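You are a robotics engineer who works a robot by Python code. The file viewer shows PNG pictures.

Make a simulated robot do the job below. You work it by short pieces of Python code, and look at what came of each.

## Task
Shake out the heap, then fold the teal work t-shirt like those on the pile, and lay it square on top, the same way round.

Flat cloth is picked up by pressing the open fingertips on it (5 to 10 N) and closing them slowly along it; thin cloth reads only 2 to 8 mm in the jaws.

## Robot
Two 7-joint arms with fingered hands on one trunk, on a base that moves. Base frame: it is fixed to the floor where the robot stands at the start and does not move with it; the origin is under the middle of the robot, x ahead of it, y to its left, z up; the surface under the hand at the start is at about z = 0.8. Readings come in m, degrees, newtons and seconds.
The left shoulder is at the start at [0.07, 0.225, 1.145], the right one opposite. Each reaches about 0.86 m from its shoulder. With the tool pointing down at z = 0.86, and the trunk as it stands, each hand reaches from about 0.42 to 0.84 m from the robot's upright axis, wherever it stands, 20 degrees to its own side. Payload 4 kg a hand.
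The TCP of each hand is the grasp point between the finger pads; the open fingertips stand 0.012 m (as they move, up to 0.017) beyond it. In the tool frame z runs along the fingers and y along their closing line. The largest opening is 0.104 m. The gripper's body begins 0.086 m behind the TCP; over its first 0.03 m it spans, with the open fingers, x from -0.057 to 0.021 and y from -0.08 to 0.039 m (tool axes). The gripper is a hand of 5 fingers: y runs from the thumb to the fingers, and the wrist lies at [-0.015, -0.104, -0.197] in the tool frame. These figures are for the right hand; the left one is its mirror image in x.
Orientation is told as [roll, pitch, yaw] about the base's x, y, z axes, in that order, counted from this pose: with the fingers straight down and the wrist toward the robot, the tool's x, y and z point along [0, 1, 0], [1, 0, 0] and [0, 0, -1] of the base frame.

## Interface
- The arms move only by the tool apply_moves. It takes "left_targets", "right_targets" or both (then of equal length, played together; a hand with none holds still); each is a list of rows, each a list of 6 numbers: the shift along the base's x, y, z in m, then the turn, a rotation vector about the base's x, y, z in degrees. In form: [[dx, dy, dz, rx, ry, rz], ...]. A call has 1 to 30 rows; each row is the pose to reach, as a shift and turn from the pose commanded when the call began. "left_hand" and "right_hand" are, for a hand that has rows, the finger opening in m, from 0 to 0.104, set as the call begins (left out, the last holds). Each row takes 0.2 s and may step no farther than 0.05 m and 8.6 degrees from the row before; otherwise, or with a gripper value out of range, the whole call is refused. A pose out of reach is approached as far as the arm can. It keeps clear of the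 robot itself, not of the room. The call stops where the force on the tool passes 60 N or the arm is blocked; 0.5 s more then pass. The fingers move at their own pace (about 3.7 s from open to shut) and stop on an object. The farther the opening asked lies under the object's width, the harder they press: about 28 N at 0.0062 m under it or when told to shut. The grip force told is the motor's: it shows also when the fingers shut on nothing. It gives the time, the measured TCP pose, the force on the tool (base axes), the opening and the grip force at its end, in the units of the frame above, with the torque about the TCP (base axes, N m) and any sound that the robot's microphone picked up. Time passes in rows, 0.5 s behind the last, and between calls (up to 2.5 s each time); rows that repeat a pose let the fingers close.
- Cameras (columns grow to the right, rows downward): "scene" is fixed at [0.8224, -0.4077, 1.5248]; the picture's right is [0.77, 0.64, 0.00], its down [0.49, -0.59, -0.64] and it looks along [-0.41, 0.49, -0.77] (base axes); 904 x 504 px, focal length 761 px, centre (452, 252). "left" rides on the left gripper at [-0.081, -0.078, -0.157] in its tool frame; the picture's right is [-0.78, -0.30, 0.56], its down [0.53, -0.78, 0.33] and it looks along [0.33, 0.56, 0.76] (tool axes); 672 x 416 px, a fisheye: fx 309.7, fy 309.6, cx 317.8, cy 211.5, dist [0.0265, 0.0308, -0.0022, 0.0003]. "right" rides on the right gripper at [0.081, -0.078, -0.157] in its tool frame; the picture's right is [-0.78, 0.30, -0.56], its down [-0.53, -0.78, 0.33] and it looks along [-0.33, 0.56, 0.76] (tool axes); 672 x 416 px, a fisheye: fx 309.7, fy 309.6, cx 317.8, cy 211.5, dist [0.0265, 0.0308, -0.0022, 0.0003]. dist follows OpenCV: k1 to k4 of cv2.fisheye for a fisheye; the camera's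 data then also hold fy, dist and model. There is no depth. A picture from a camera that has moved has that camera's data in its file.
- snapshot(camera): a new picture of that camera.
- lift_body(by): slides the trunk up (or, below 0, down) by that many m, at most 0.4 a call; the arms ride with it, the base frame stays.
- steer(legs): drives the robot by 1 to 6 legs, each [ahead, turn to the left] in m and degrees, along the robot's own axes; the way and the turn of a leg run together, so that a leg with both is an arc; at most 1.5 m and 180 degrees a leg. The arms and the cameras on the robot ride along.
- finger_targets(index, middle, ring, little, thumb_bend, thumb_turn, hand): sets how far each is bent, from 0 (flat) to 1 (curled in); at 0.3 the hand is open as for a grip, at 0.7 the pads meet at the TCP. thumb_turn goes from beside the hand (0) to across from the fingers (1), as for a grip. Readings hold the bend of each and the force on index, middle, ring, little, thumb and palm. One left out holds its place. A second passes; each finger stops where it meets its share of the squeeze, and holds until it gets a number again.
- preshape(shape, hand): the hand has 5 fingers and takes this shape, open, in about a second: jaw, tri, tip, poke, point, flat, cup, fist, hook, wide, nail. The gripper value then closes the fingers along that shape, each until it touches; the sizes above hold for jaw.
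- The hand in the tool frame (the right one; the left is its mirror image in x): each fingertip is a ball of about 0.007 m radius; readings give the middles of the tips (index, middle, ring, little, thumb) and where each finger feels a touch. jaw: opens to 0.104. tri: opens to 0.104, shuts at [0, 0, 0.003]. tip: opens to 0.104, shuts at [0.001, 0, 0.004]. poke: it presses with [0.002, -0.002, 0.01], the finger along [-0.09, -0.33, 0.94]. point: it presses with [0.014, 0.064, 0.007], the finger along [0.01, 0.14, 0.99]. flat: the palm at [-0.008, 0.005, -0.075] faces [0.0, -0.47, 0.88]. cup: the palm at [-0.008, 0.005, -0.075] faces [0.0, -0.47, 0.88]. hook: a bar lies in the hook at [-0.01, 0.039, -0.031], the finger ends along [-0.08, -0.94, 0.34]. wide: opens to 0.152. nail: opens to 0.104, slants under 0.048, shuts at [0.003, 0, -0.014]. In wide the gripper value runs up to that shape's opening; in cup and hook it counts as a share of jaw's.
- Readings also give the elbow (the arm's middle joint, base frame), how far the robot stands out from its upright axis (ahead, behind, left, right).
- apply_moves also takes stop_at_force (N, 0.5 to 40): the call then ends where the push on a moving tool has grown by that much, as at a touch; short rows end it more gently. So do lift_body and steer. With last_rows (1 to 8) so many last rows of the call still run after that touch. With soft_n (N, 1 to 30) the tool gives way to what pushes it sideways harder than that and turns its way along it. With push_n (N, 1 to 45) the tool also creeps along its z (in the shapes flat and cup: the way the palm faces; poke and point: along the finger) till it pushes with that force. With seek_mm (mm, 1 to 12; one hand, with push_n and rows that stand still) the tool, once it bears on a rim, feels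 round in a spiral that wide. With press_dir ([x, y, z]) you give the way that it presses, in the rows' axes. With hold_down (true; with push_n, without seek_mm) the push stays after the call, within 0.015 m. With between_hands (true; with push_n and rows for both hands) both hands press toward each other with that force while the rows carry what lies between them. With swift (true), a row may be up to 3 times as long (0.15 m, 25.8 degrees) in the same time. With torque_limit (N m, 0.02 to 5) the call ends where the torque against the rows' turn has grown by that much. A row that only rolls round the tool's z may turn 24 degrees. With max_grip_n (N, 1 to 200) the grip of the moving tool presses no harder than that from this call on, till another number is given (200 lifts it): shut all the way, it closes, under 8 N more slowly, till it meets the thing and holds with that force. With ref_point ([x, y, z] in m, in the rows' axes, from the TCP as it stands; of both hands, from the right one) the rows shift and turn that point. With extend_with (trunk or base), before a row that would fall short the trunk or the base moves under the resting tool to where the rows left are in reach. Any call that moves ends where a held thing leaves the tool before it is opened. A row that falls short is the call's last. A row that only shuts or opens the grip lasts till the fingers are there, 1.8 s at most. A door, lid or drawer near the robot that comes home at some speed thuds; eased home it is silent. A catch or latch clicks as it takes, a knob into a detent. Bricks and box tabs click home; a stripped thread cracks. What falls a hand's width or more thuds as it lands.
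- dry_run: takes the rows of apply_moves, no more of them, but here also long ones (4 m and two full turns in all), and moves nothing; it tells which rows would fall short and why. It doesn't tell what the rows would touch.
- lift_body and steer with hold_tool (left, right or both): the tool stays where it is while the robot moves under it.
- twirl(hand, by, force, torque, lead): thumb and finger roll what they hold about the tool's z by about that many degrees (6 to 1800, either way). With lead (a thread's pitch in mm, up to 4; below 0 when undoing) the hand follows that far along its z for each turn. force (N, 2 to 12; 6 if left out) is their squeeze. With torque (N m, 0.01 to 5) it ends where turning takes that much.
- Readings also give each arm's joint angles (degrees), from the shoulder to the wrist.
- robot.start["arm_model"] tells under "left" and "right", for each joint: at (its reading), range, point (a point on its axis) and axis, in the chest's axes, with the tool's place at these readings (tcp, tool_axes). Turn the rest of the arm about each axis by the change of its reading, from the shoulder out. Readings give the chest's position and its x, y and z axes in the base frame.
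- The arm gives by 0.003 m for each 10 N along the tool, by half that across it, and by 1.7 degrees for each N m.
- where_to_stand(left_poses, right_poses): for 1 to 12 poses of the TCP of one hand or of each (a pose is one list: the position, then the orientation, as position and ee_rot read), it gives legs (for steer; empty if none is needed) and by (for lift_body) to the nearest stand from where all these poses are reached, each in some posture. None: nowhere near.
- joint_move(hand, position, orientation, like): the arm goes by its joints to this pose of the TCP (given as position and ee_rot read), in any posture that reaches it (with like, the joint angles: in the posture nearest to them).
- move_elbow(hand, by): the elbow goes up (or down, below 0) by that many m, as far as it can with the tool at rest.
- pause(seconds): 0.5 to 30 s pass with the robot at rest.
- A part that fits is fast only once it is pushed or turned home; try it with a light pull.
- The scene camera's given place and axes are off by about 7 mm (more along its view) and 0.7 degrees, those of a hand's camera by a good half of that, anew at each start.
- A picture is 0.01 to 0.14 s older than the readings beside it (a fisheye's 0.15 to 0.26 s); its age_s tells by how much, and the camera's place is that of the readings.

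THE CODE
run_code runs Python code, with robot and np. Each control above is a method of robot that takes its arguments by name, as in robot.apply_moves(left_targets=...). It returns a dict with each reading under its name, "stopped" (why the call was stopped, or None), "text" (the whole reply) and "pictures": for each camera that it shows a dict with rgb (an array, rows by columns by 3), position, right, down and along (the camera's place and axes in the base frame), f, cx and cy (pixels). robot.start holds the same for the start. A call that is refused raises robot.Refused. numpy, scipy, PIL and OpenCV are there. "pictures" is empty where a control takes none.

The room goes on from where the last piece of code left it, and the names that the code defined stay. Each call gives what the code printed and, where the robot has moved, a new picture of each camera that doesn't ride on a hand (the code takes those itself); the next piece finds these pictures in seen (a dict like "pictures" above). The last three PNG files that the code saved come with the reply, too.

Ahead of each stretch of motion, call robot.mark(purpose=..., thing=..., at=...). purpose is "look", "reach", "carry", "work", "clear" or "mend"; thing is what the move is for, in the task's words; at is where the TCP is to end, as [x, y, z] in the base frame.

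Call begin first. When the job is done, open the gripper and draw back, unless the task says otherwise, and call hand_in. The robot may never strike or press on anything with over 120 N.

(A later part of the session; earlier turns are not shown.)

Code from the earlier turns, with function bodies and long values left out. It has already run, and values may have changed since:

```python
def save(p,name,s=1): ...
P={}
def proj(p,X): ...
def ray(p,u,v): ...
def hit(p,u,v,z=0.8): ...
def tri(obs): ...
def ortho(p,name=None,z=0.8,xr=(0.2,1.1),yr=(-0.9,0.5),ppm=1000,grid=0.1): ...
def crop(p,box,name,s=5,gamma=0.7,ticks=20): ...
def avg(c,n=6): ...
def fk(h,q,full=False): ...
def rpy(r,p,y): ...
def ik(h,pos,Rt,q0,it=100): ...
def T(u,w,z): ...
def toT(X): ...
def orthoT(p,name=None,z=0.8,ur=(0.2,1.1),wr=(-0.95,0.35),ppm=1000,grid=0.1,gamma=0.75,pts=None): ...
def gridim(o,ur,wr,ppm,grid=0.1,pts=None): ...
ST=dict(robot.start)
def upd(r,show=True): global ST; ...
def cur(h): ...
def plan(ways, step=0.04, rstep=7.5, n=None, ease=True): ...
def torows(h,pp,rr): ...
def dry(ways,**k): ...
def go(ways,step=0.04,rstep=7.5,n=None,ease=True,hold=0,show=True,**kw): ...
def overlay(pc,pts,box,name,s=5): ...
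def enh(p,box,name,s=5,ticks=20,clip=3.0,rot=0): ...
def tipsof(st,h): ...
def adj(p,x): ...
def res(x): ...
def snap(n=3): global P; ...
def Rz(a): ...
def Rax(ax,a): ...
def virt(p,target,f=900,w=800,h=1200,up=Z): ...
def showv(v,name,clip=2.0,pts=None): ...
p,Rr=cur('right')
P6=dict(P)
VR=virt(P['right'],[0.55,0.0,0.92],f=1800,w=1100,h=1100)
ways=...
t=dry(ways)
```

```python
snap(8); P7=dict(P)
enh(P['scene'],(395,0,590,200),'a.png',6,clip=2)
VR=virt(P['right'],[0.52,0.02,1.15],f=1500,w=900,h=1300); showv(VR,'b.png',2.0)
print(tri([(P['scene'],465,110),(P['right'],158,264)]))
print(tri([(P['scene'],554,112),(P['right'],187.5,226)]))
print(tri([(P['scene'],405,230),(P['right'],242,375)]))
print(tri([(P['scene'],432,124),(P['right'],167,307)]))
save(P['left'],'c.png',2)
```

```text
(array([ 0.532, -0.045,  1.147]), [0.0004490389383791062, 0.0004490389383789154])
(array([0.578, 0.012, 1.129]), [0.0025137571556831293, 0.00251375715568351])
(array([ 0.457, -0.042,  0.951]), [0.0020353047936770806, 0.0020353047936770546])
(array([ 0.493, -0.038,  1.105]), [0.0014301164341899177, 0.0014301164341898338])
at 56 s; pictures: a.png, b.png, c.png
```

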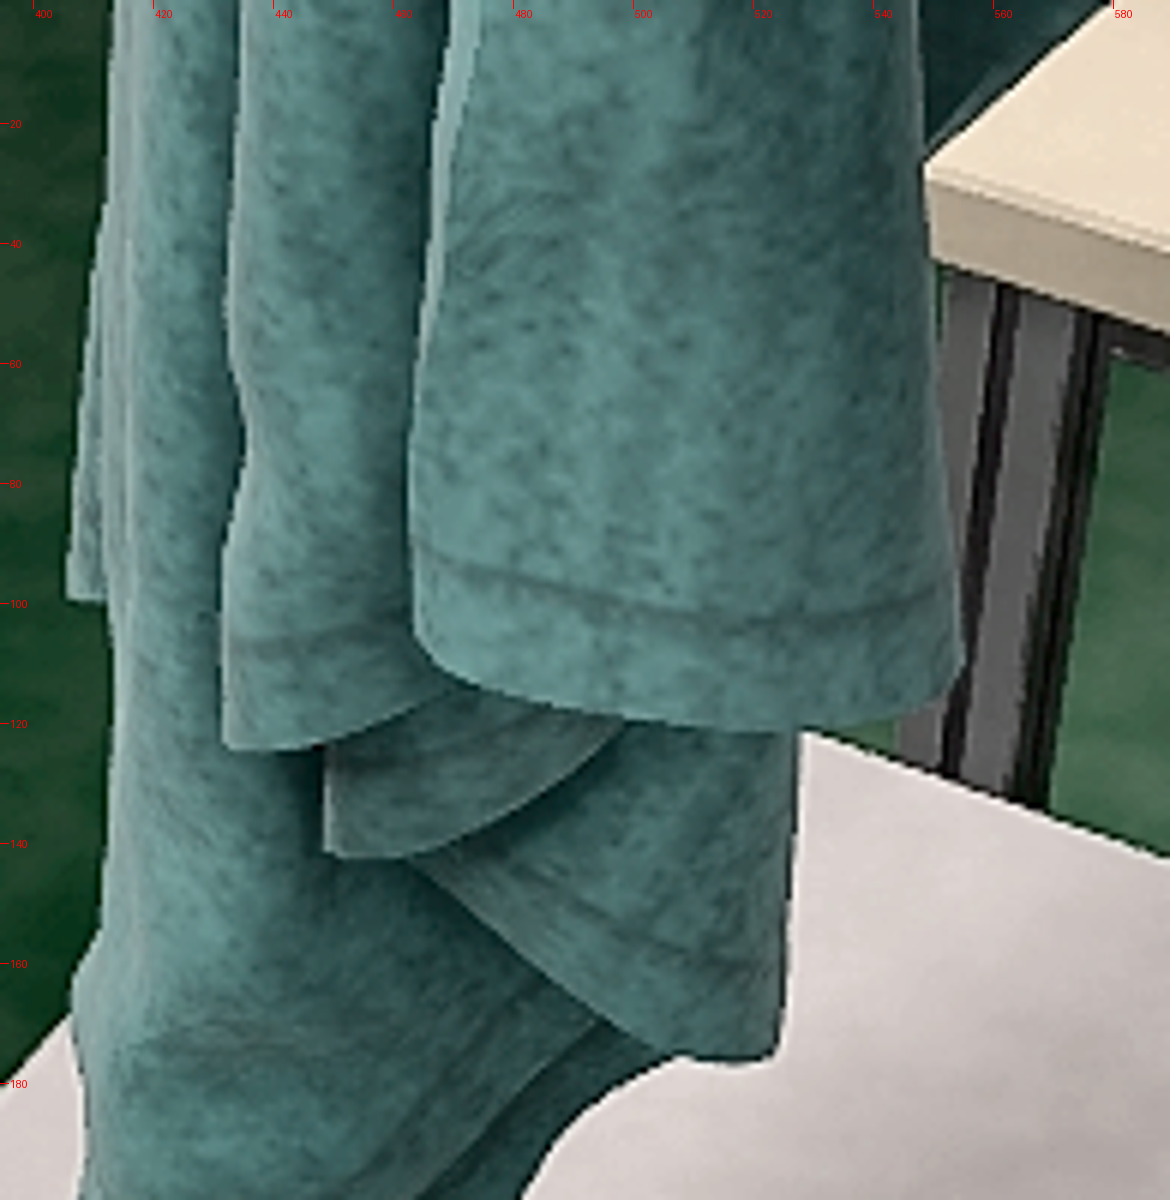

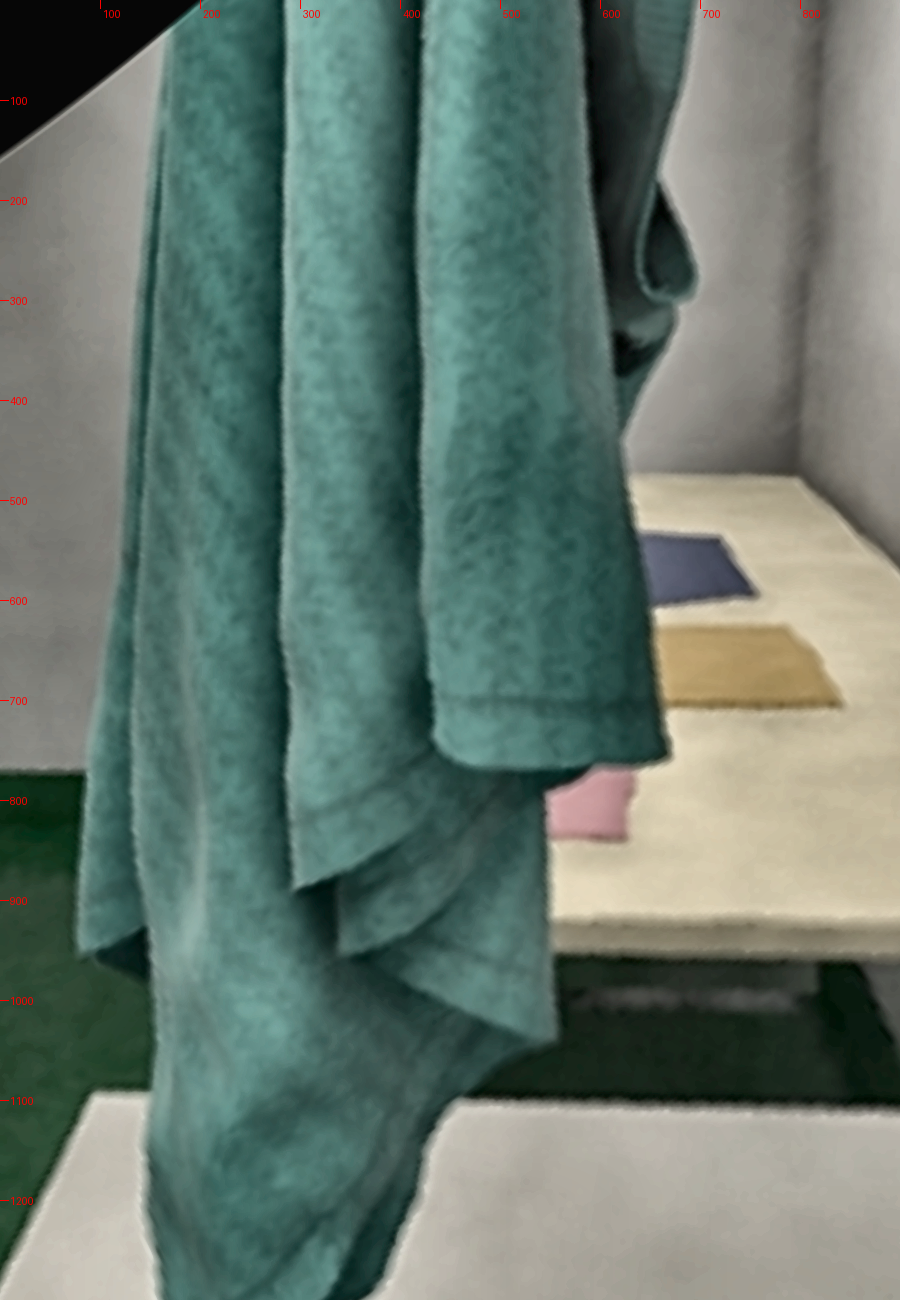

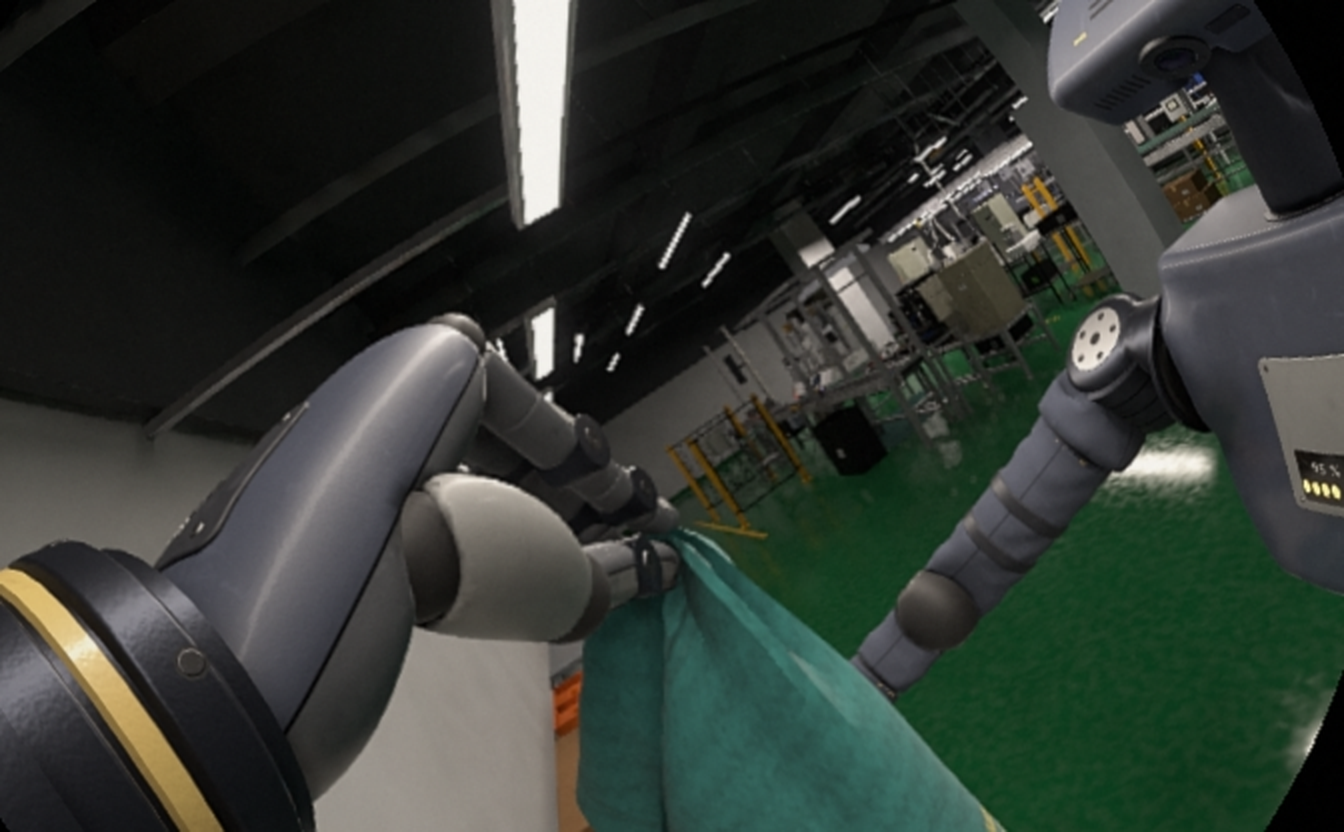

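```python
print(tri([(P['scene'],463,91),(VR,435,697)]), tri([(P['scene'],551,98),(VR,660,706)]), tri([(P['scene'],432,105),(VR,291,822)]), tri([(P['scene'],448,141),(VR,338,950)]))
Rg=rpy(85,0,-18); g=np.array([0.545,-0.028,1.172]); print(Rg[:,2],Rg[:,1])
pre=g-0.075*Rg[:,2]
ways={'right':[(pre-0.04*Rg[:,2]+[0.02,0,-0.01],rpy(80,0,-5)),(pre,Rg)]}
t=dry(ways)
if t.startswith('every'):
    robot.mark(purpose='reach',thing='hem corner of the teal t-shirt',at=list(g))
    go(ways,step=0.03,right_hand=0.04)
    snap(4); P8=dict(P)
    VR2=virt(P['right'],g,f=1100,w=1000,h=1000); 
    pp=np.array([g,g+0.028*Rg[:,1],g-0.028*Rg[:,1],[0.532,-0.045,1.147],[0.578,0.012,1.129]])
    showv(VR2,'b.png',2.0,pp); overlay(P['scene'],pp,(330,0,590,200),'a.png',4)
```

```text
(array([ 0.528, -0.041,  1.158]), [0.001819120461571355, 0.0018191204615713781]) (array([0.576, 0.009, 1.143]), [0.0026273153707545107, 0.002627315370754703]) (array([ 0.49 , -0.033,  1.12 ]), [0.0018176961875422902, 0.0018176961875424667]) (array([ 0.499, -0.025,  1.082]), [0.001212891848081113, 0.0012128918480811689])
[ 0.308  0.947 -0.087] [ 0.951 -0.309  0.   ]
8 rows: every row is in reach
right fingertips at the last pose, as now bent (base frame): [[0.558, -0.106, 1.185], [0.557, -0.108, 1.168], [0.556, -0.113, 1.152], [0.55, -0.123, 1.138], [0.486, -0.084, 1.179]]
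t 57.6 stopped None
left [0.5, 0.0408, 1.6002] [-0.3, -54.9, -109.9] F [0.3, -0.2, -1.7] w 0.0 gf 28.5 q [ 84.  19. -29.  66. 137. -85. -42.] ff [0.1, 0.0, 0.1, 0.0, 0.0, 0.0]
right [0.5211, -0.0992, 1.1795] [85.1, -0.3, -18.2] F [2.0, -0.7, -0.1] w 0.0406 gf 0.1 q [ 15.  51. -46. 115. 135.  13.  -2.] ff [0.0, 0.0, 0.1, 0.0, 0.0, 0.0]
base [-0.0014, -0.0007, 0.1] chest [0.0003, 0.0003, 1.4247]
["right joints allow a turn about the tool's z of: [20.0, -190.0]"]
at 58 s; pictures: scene, b.png, a.png
```

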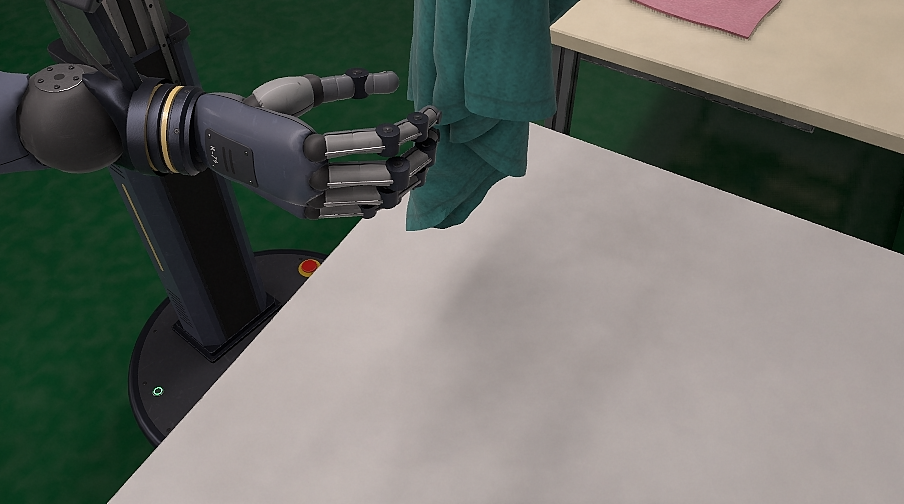

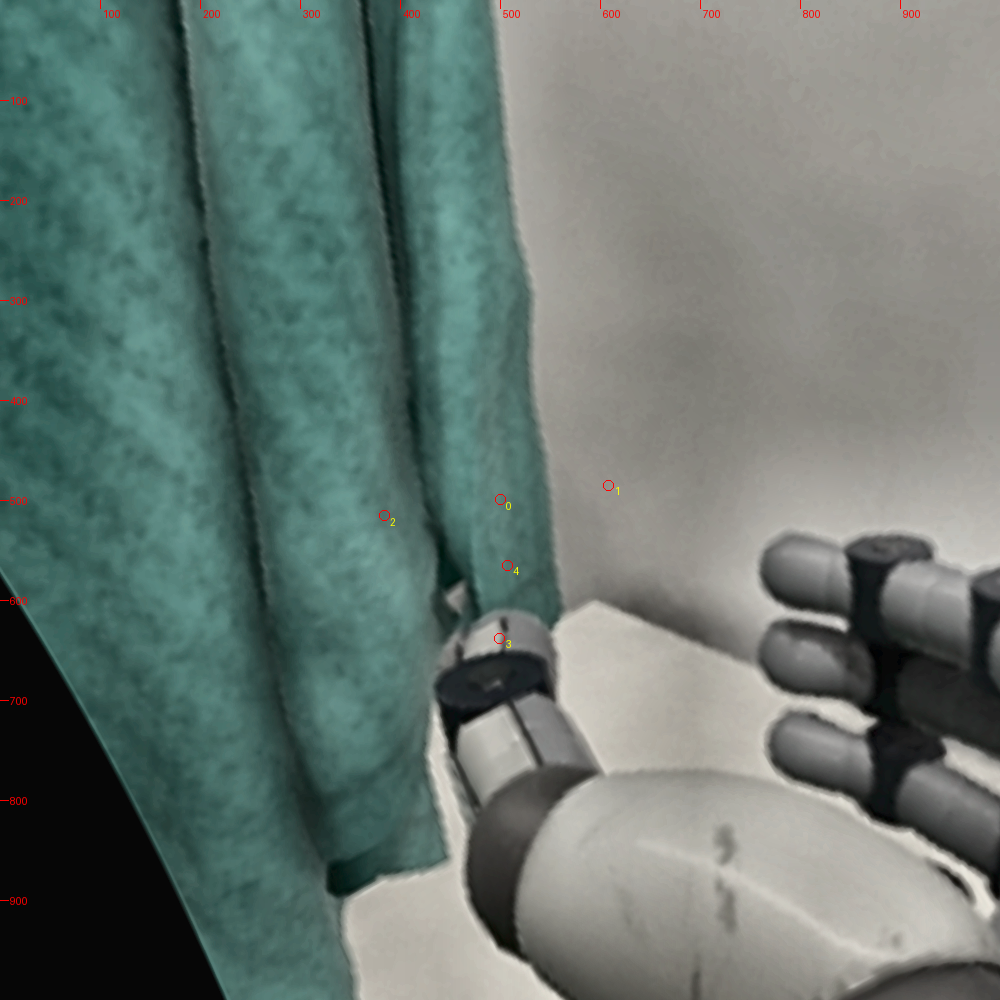

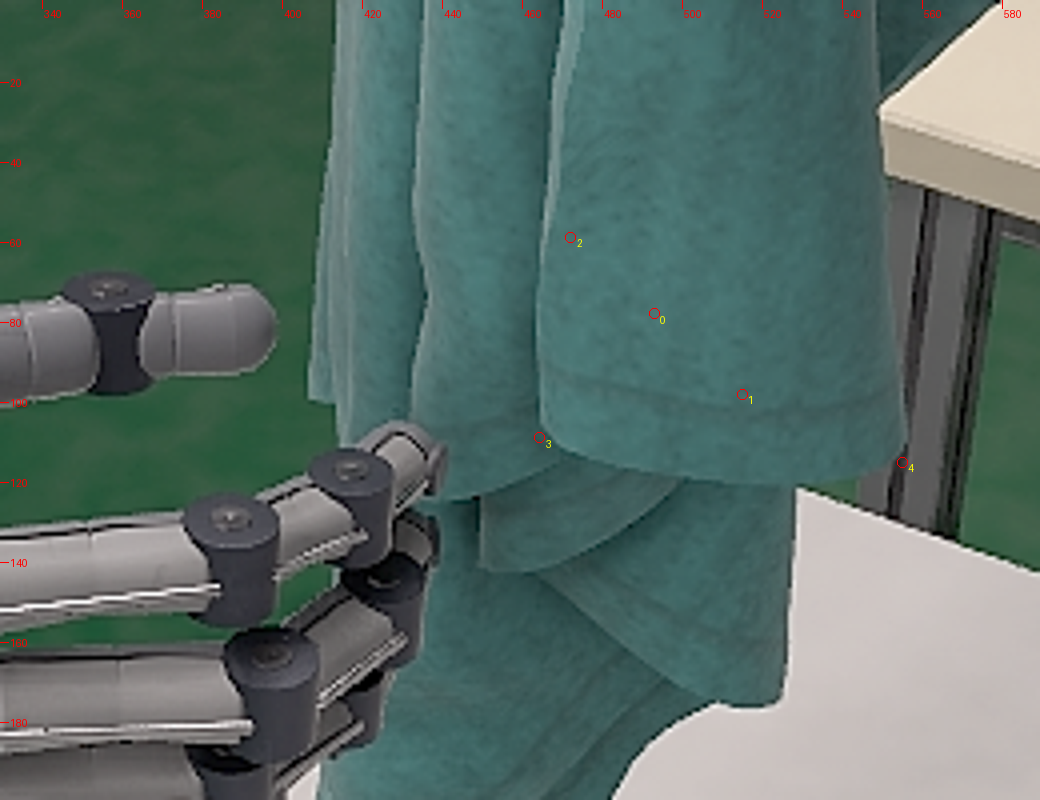

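```python
g2=g+0.007*Rg[:,1]+0.004*Rg[:,2]; d=np.array([np.cos(np.radians(55)),np.sin(np.radians(55)),0])
go({'right':[(g2-0.04*d,Rg),(g2,Rg)]},step=0.02,hold=1,right_hand=0.035)
snap(3)
VR2=virt(P['right'],g,f=1000,w=1000,h=1000); showv(VR2,'b.png',2.0); crop(P['scene'],(330,0,590,200),'a.png',4)
```

```text
t 59.5 stopped None
left [0.4999, 0.0403, 1.6003] [-0.3, -54.9, -109.9] F [0.0, -0.6, -2.2] w 0.0 gf 27.8 q [ 84.  19. -29.  66. 137. -85. -42.] ff [0.0, 0.0, 0.0, 0.0, 0.0, 0.0]
right [0.553, -0.026, 1.1711] [84.8, 0.1, -18.1] F [1.0, -1.3, 0.8] w 0.0363 gf 0.2 q [ 28.  41. -59. 108. 141.  20.  -9.] ff [0.1, 0.0, 0.1, 0.1, 0.0, 0.1]
base [-0.0014, -0.0007, 0.1] chest [0.0002, -0.0002, 1.4247]
["right joints allow a turn about the tool's z of: [20.0, -10.0]"]
at 61 s; pictures: scene, b.png, a.png
```

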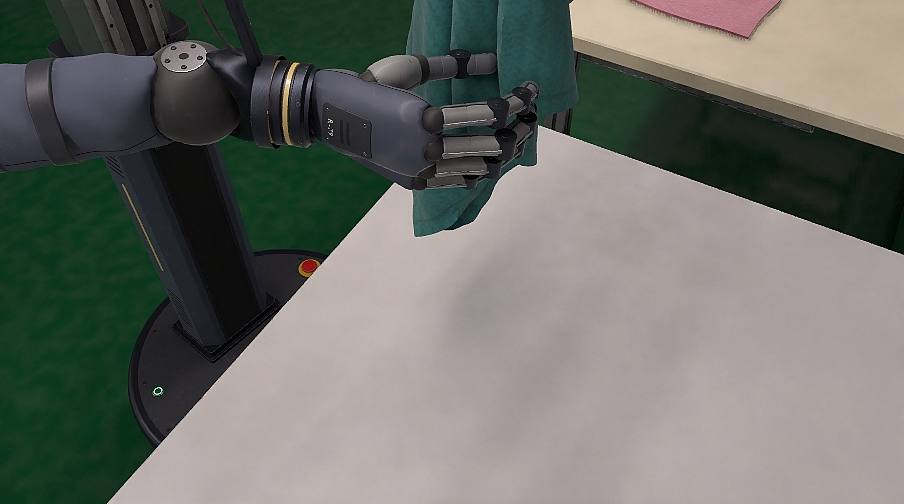

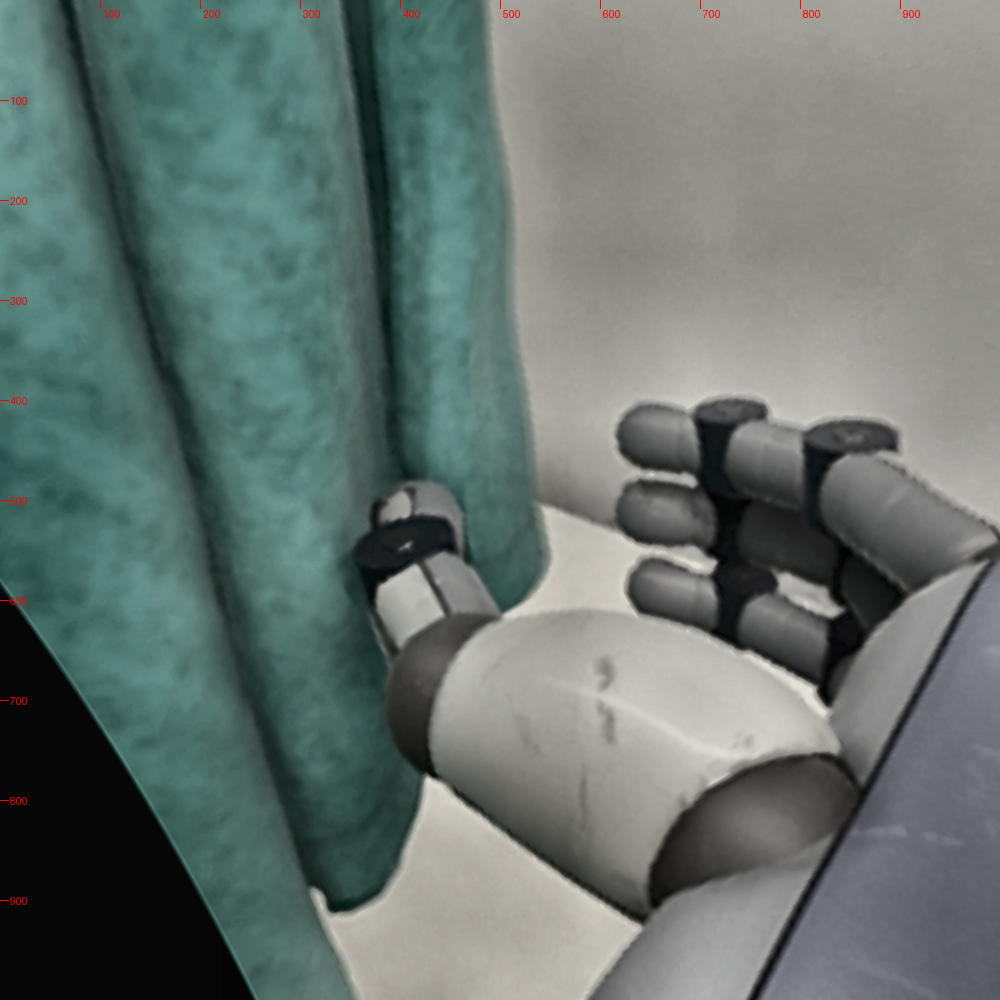

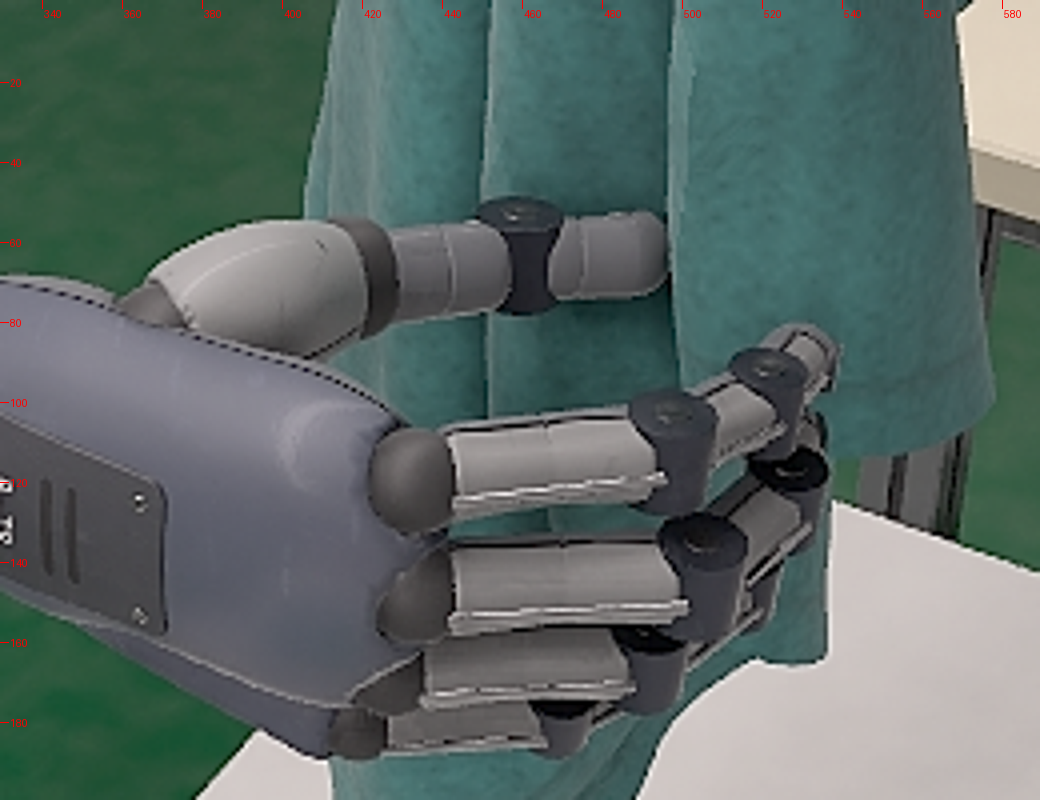

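```python
g3=g2-0.012*Rg[:,1]
robot.mark(purpose='mend',thing='hem corner of the teal t-shirt',at=list(g3))
go({'right':[(g2-[0,0,0.03]-0.003*Rg[:,1],Rg),(g3-[0,0,0.045],Rg)]},step=0.02,hold=1)
snap(3)
VR2=virt(P['right'],g,f=1000,w=1000,h=1000); showv(VR2,'b.png',2.0); crop(P['scene'],(330,0,590,200),'a.png',4)
```

```text
t 62.3 stopped None
left [0.5, 0.0407, 1.6003] [-0.3, -54.9, -109.9] F [0.1, -0.5, -2.3] w 0.0 gf 27.6 q [ 84.  19. -29.  66. 137. -85. -42.] ff [0.0, 0.0, 0.0, 0.0, 0.1, 0.1]
right [0.5419, -0.0232, 1.1265] [84.7, 0.1, -18.0] F [2.6, -1.2, 1.9] w 0.0363 gf 0.1 q [ 19.  36. -52. 103. 129.  14.  -5.] ff [0.0, 0.0, 0.0, 0.1, 0.1, 0.0]
base [-0.0014, -0.0007, 0.1] chest [0.0003, 0.0001, 1.4247]
["right joints allow a turn about the tool's z of: [30.0, -10.0]"]
at 63 s; pictures: scene, b.png, a.png
```

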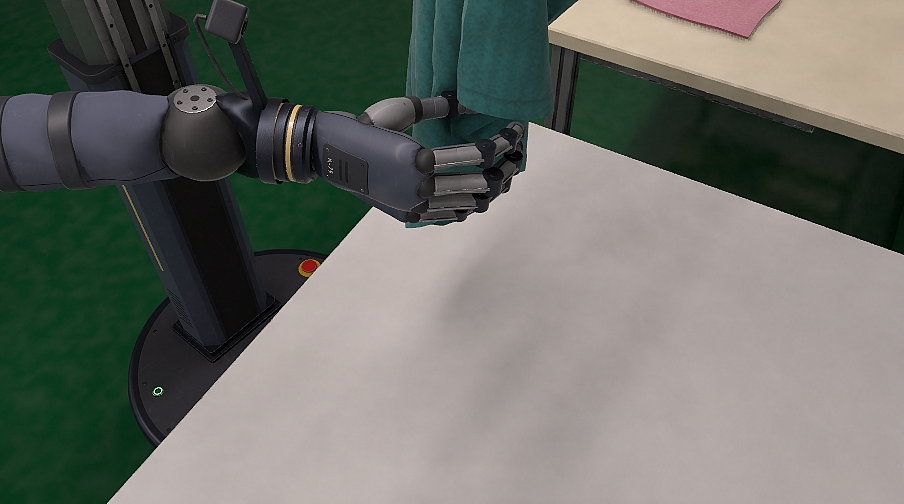

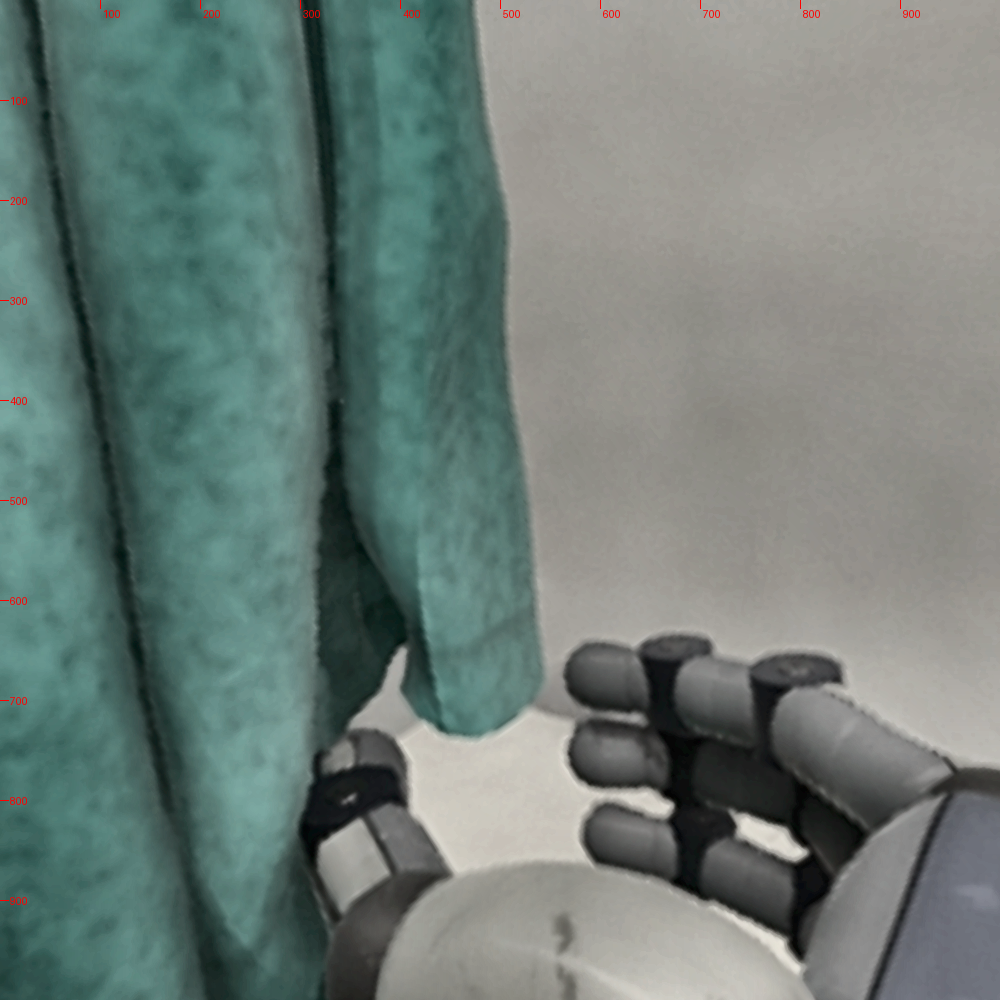

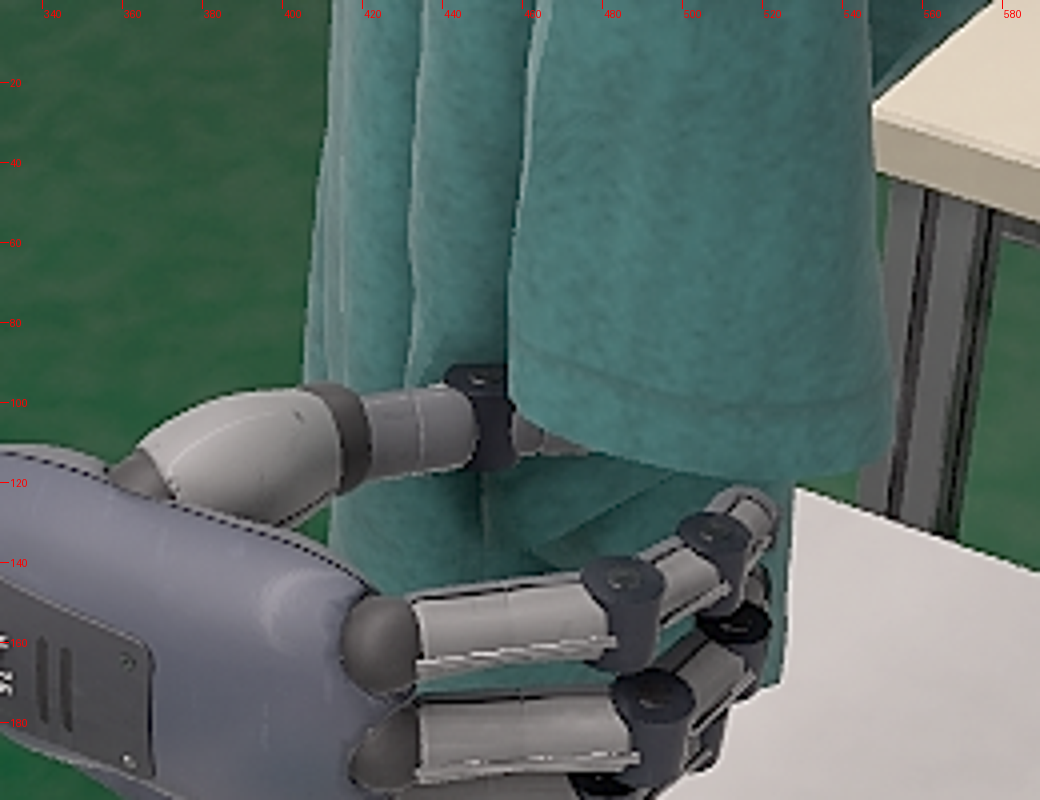

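```python
robot.mark(purpose='reach',thing='hem corner of the teal t-shirt',at=list(g3-[0,0,0.004]))
go({'right':[(g3-[0,0,0.004],Rg)]},step=0.015,show=False)
r=upd(robot.apply_moves(right_targets=[[0,0,0,0,0,0]]*2,right_hand=0.0))
snap(3)
VR2=virt(P['right'],g,f=1000,w=1000,h=1000); showv(VR2,'b.png',2.0); crop(P['scene'],(330,0,590,200),'a.png',4)
```

```text
t 67.2 stopped None
left [0.5002, 0.0405, 1.6002] [-0.3, -54.9, -109.9] F [0.1, -0.5, -2.3] w 0.0 gf 27.7 q [ 84.  19. -29.  66. 137. -85. -42.] ff [0.0, 0.0, 0.0, 0.1, 0.0, 0.0]
right [0.5419, -0.0226, 1.1672] [85.2, -0.2, -18.0] F [2.4, 0.1, -0.8] w 0.0 gf 28.0 q [ 26.  40. -58. 109. 138.  21.  -8.] ff [0.1, 0.0, 0.0, 0.0, 0.0, 0.0]
base [-0.0014, -0.0007, 0.1] chest [0.0004, -0.0, 1.4247]
at 70 s; pictures: scene, b.png, a.png
```

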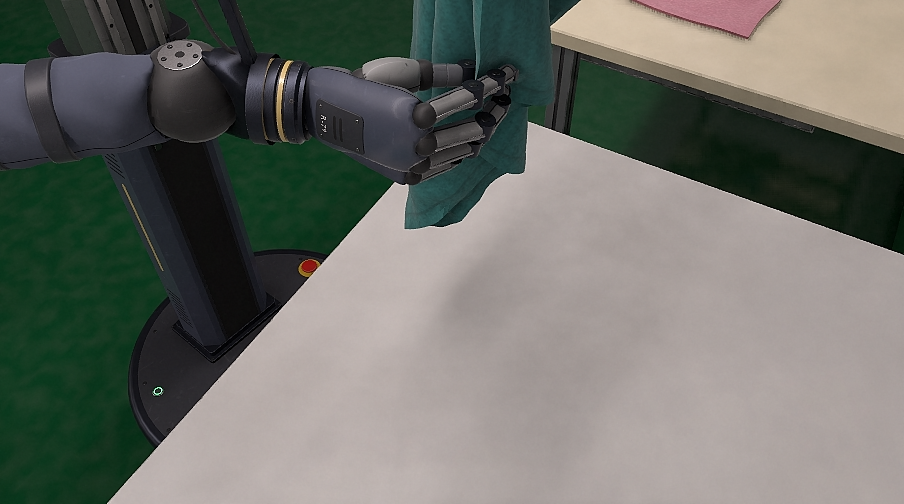

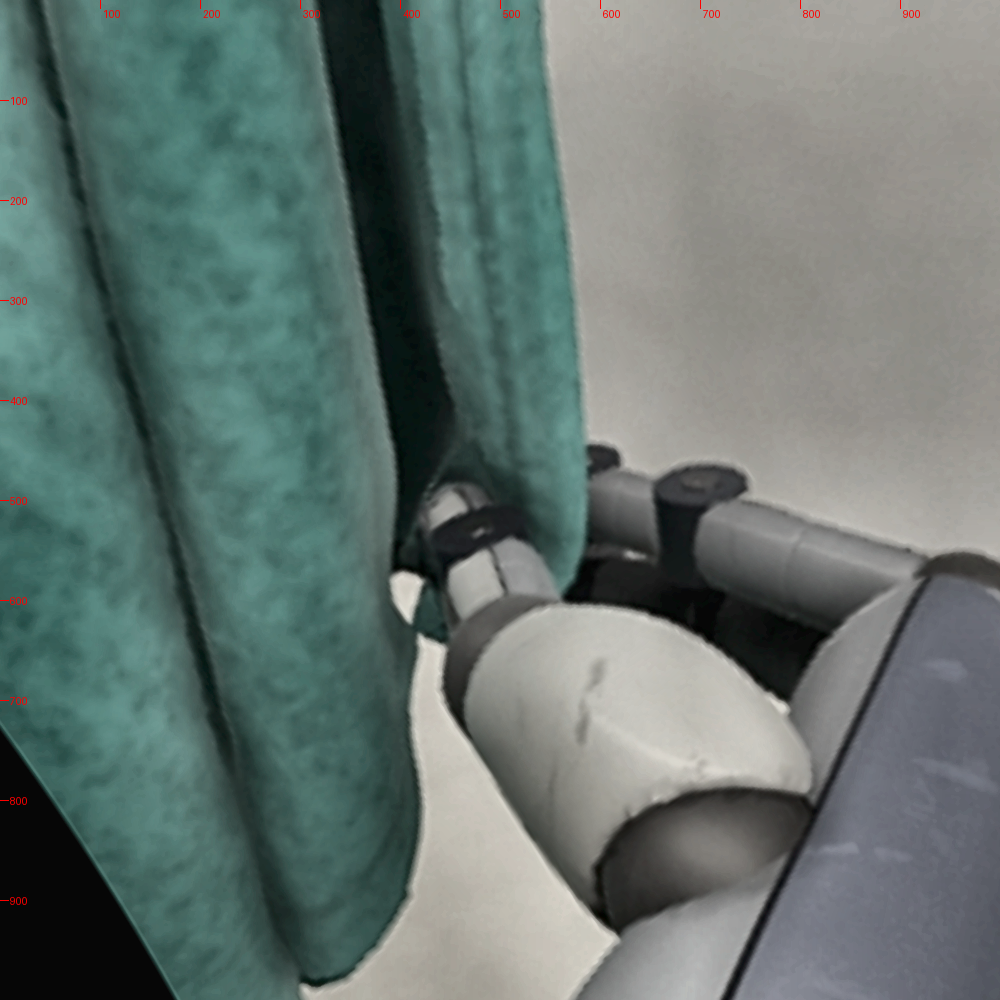

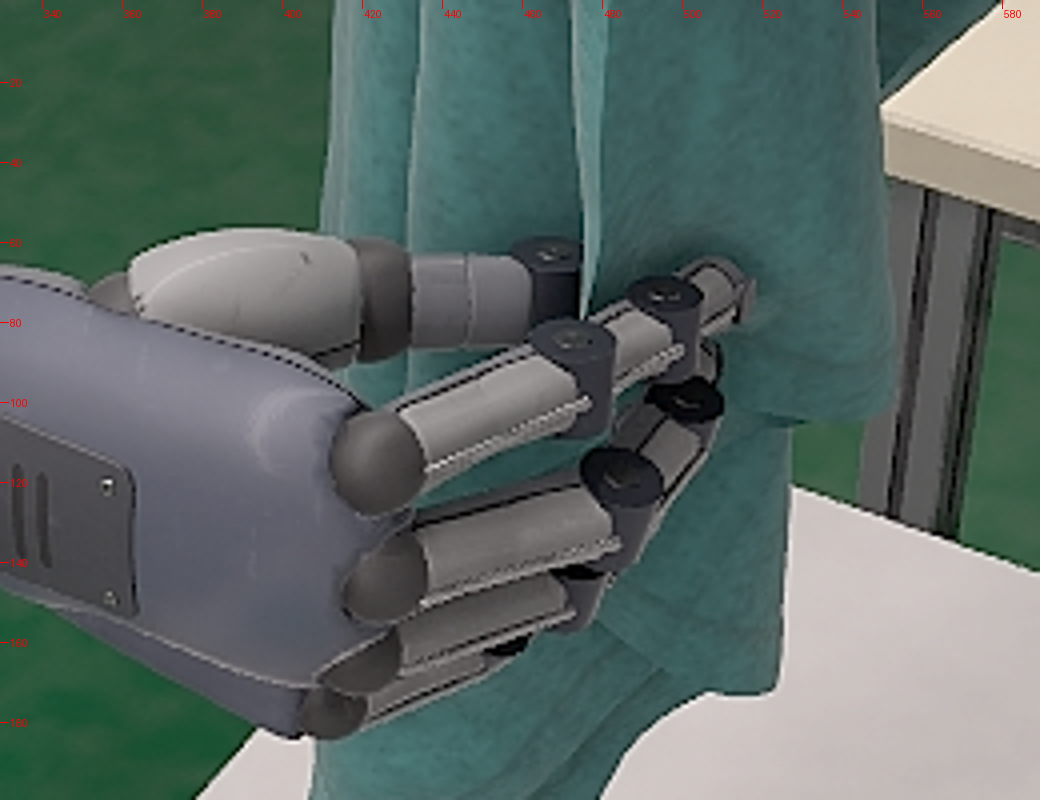

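```python
ways={'left':[(T(0.52,0.02,1.56),rpy(0,-52,-90)),(T(0.55,0.08,1.48),rpy(0,-45,-60))],
      'right':[(T(0.55,-0.25,1.27),rpy(70,-10,-5)),(T(0.55,-0.345,1.48),rpy(35,-30,15))]}
t=dry(ways)
if t.startswith('every'):
    robot.mark(purpose='work',thing='teal t-shirt: spread it between the hands',at=list(T(0.55,-0.345,1.48)))
    go(ways,step=0.035,hold=2)
    snap(3); save(P['left'],'a.png',2); save(P['right'],'b.png',2)
```

```text
11 rows: every row is in reach
left fingertips at the last pose, as now bent (base frame): [[0.525, 0.167, 1.48], [0.539, 0.179, 1.478], [0.55, 0.189, 1.479], [0.56, 0.204, 1.489], [0.525, 0.179, 1.472]]
right fingertips at the last pose, as now bent (base frame): [[0.607, -0.233, 1.484], [0.611, -0.247, 1.472], [0.615, -0.262, 1.467], [0.621, -0.28, 1.468], [0.598, -0.24, 1.476]]
t 74.2 stopped None
left [0.527, 0.1761, 1.4802] [0.4, -44.9, -60.2] F [-0.5, -1.5, 0.1] w 0.0 gf 28.6 q [ 59.  59. -26. 108. 112. -52. -21.] ff [0.0, 0.0, 0.0, 0.0, 0.0, 0.0]
right [0.6021, -0.242, 1.4803] [35.0, -30.0, 15.2] F [0.6, 1.3, 1.0] w 0.0 gf 28.0 q [100.  68. -79.  95. 121. -39.   7.] ff [0.0, 0.0, 0.0, 0.0, 0.0, 0.0]
base [-0.0014, -0.0007, 0.1] chest [0.0006, -0.0002, 1.4245]
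['left_mean force: [-0.32, -1.91, -0.15]', 'right_mean force: [1.09, 1.22, -0.05]', "left joints allow a turn about the tool's z of: [160.0, -180.0]", "right joints allow a turn about the tool's z of: [160.0, -100.0]"]
at 77 s; pictures: scene, a.png, b.png
```

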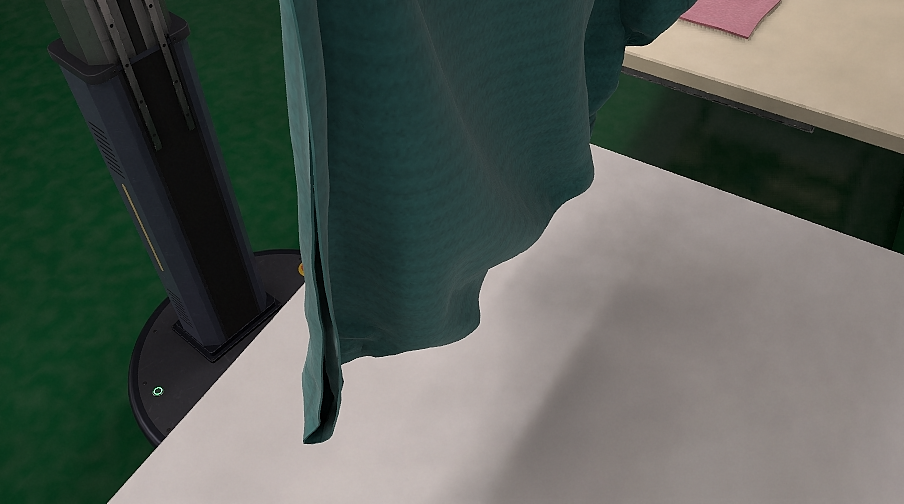

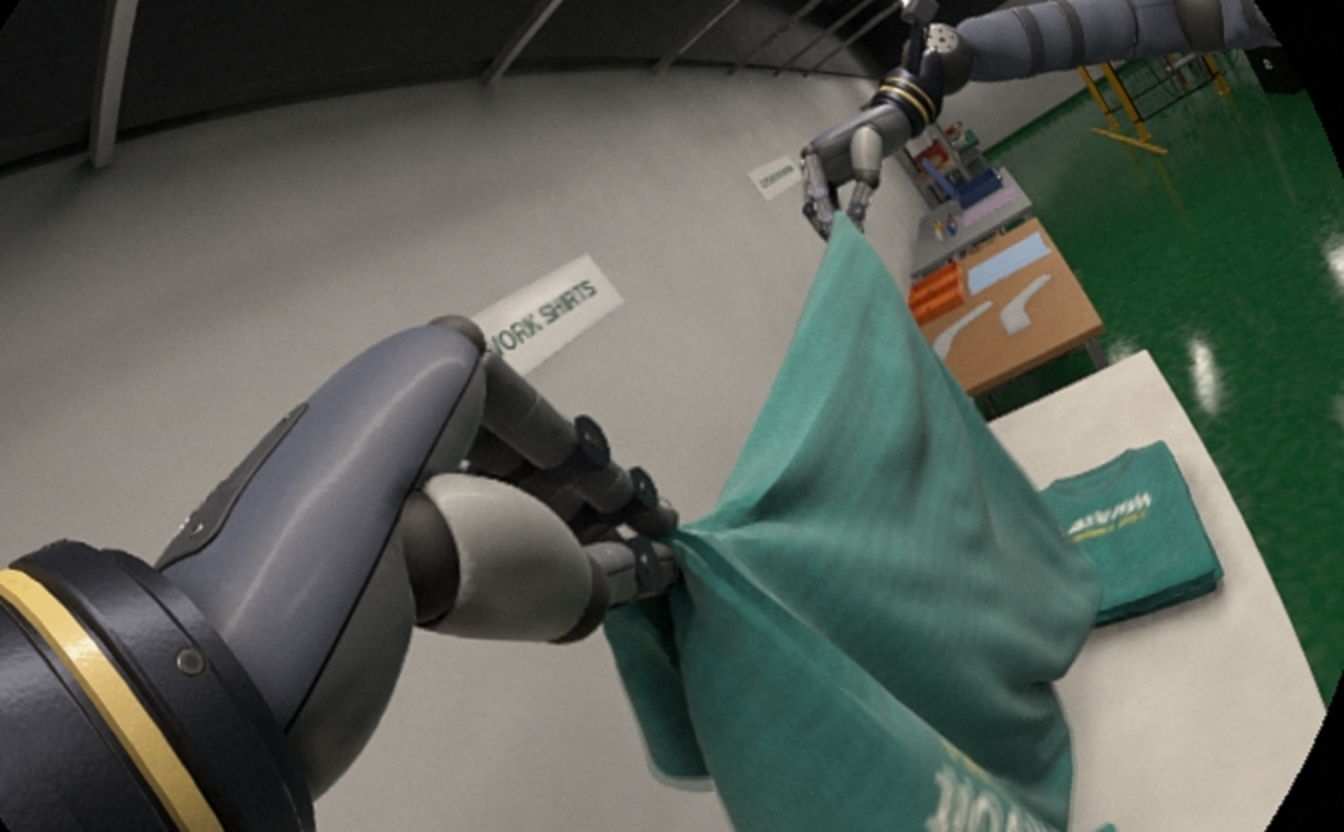

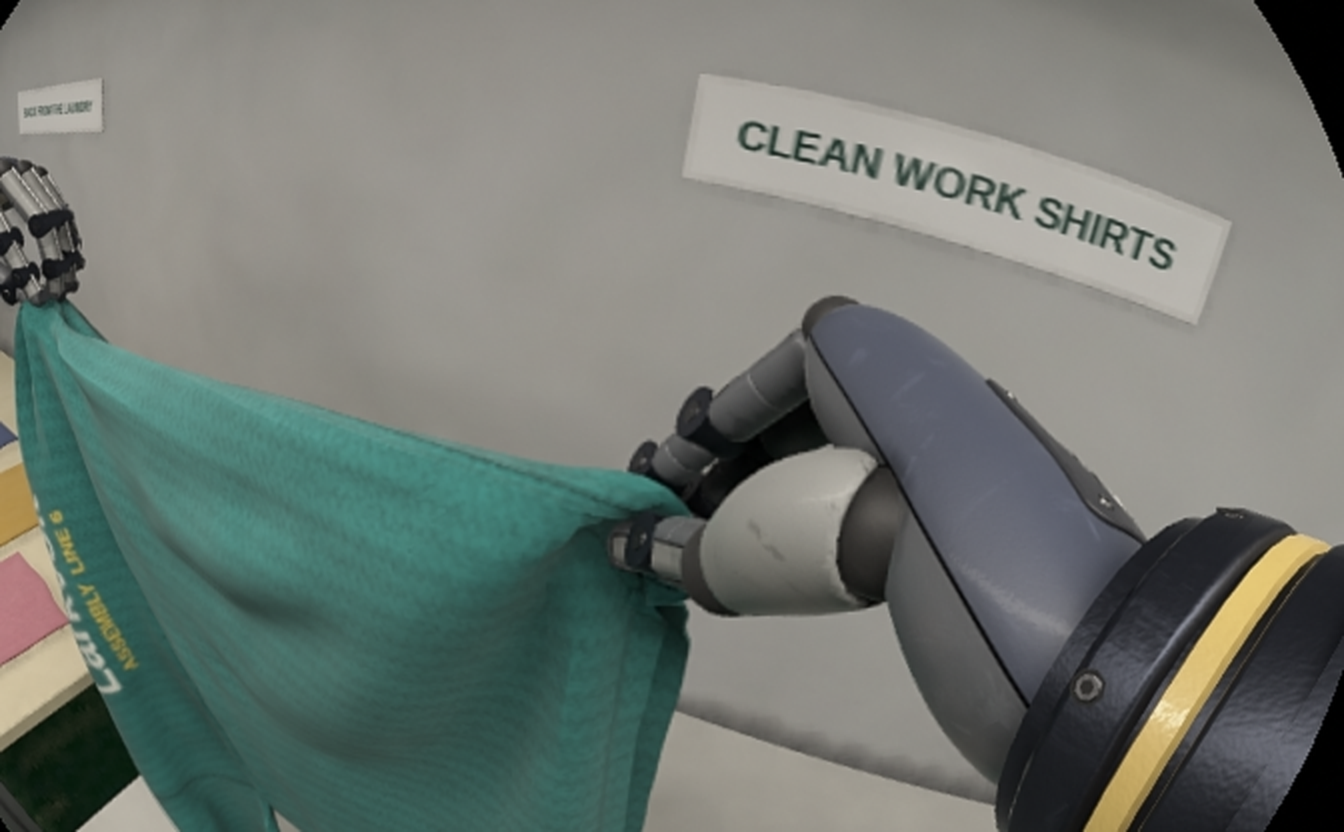

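```python
snap(10); P9=dict(P)
orthoT(P['left'],'a.png',z=0.85,ur=(0.25,0.75),wr=(-0.92,-0.38),ppm=2000,grid=0.05)
crop(P['left'],(500,200,640,330),'b.png',8)
for z in (1.08,1.04,1.0,0.96): print(z,toT(hit(P['scene'],305,443,z)),toT(hit(P['scene'],478,325,z)),toT(hit(P['scene'],592,185,z)))
orthoT(P6['left'],'c.png',z=0.85,ur=(0.25,0.75),wr=(-0.92,-0.38),ppm=2000,grid=0.05)
```

```text
1.08 [ 0.546 -0.398  1.08 ] [ 0.598 -0.267  1.08 ] [ 0.613 -0.1    1.08 ]
1.04 [ 0.529 -0.385  1.04 ] [ 0.585 -0.242  1.04 ] [ 0.602 -0.059  1.04 ]
1.0 [ 0.512 -0.372  1.   ] [ 0.573 -0.217  1.   ] [ 0.591 -0.019  1.   ]
0.96 [ 0.495 -0.359  0.96 ] [ 0.561 -0.192  0.96 ] [0.58  0.022 0.96 ]
at 77 s; pictures: a.png, b.png, c.png
```

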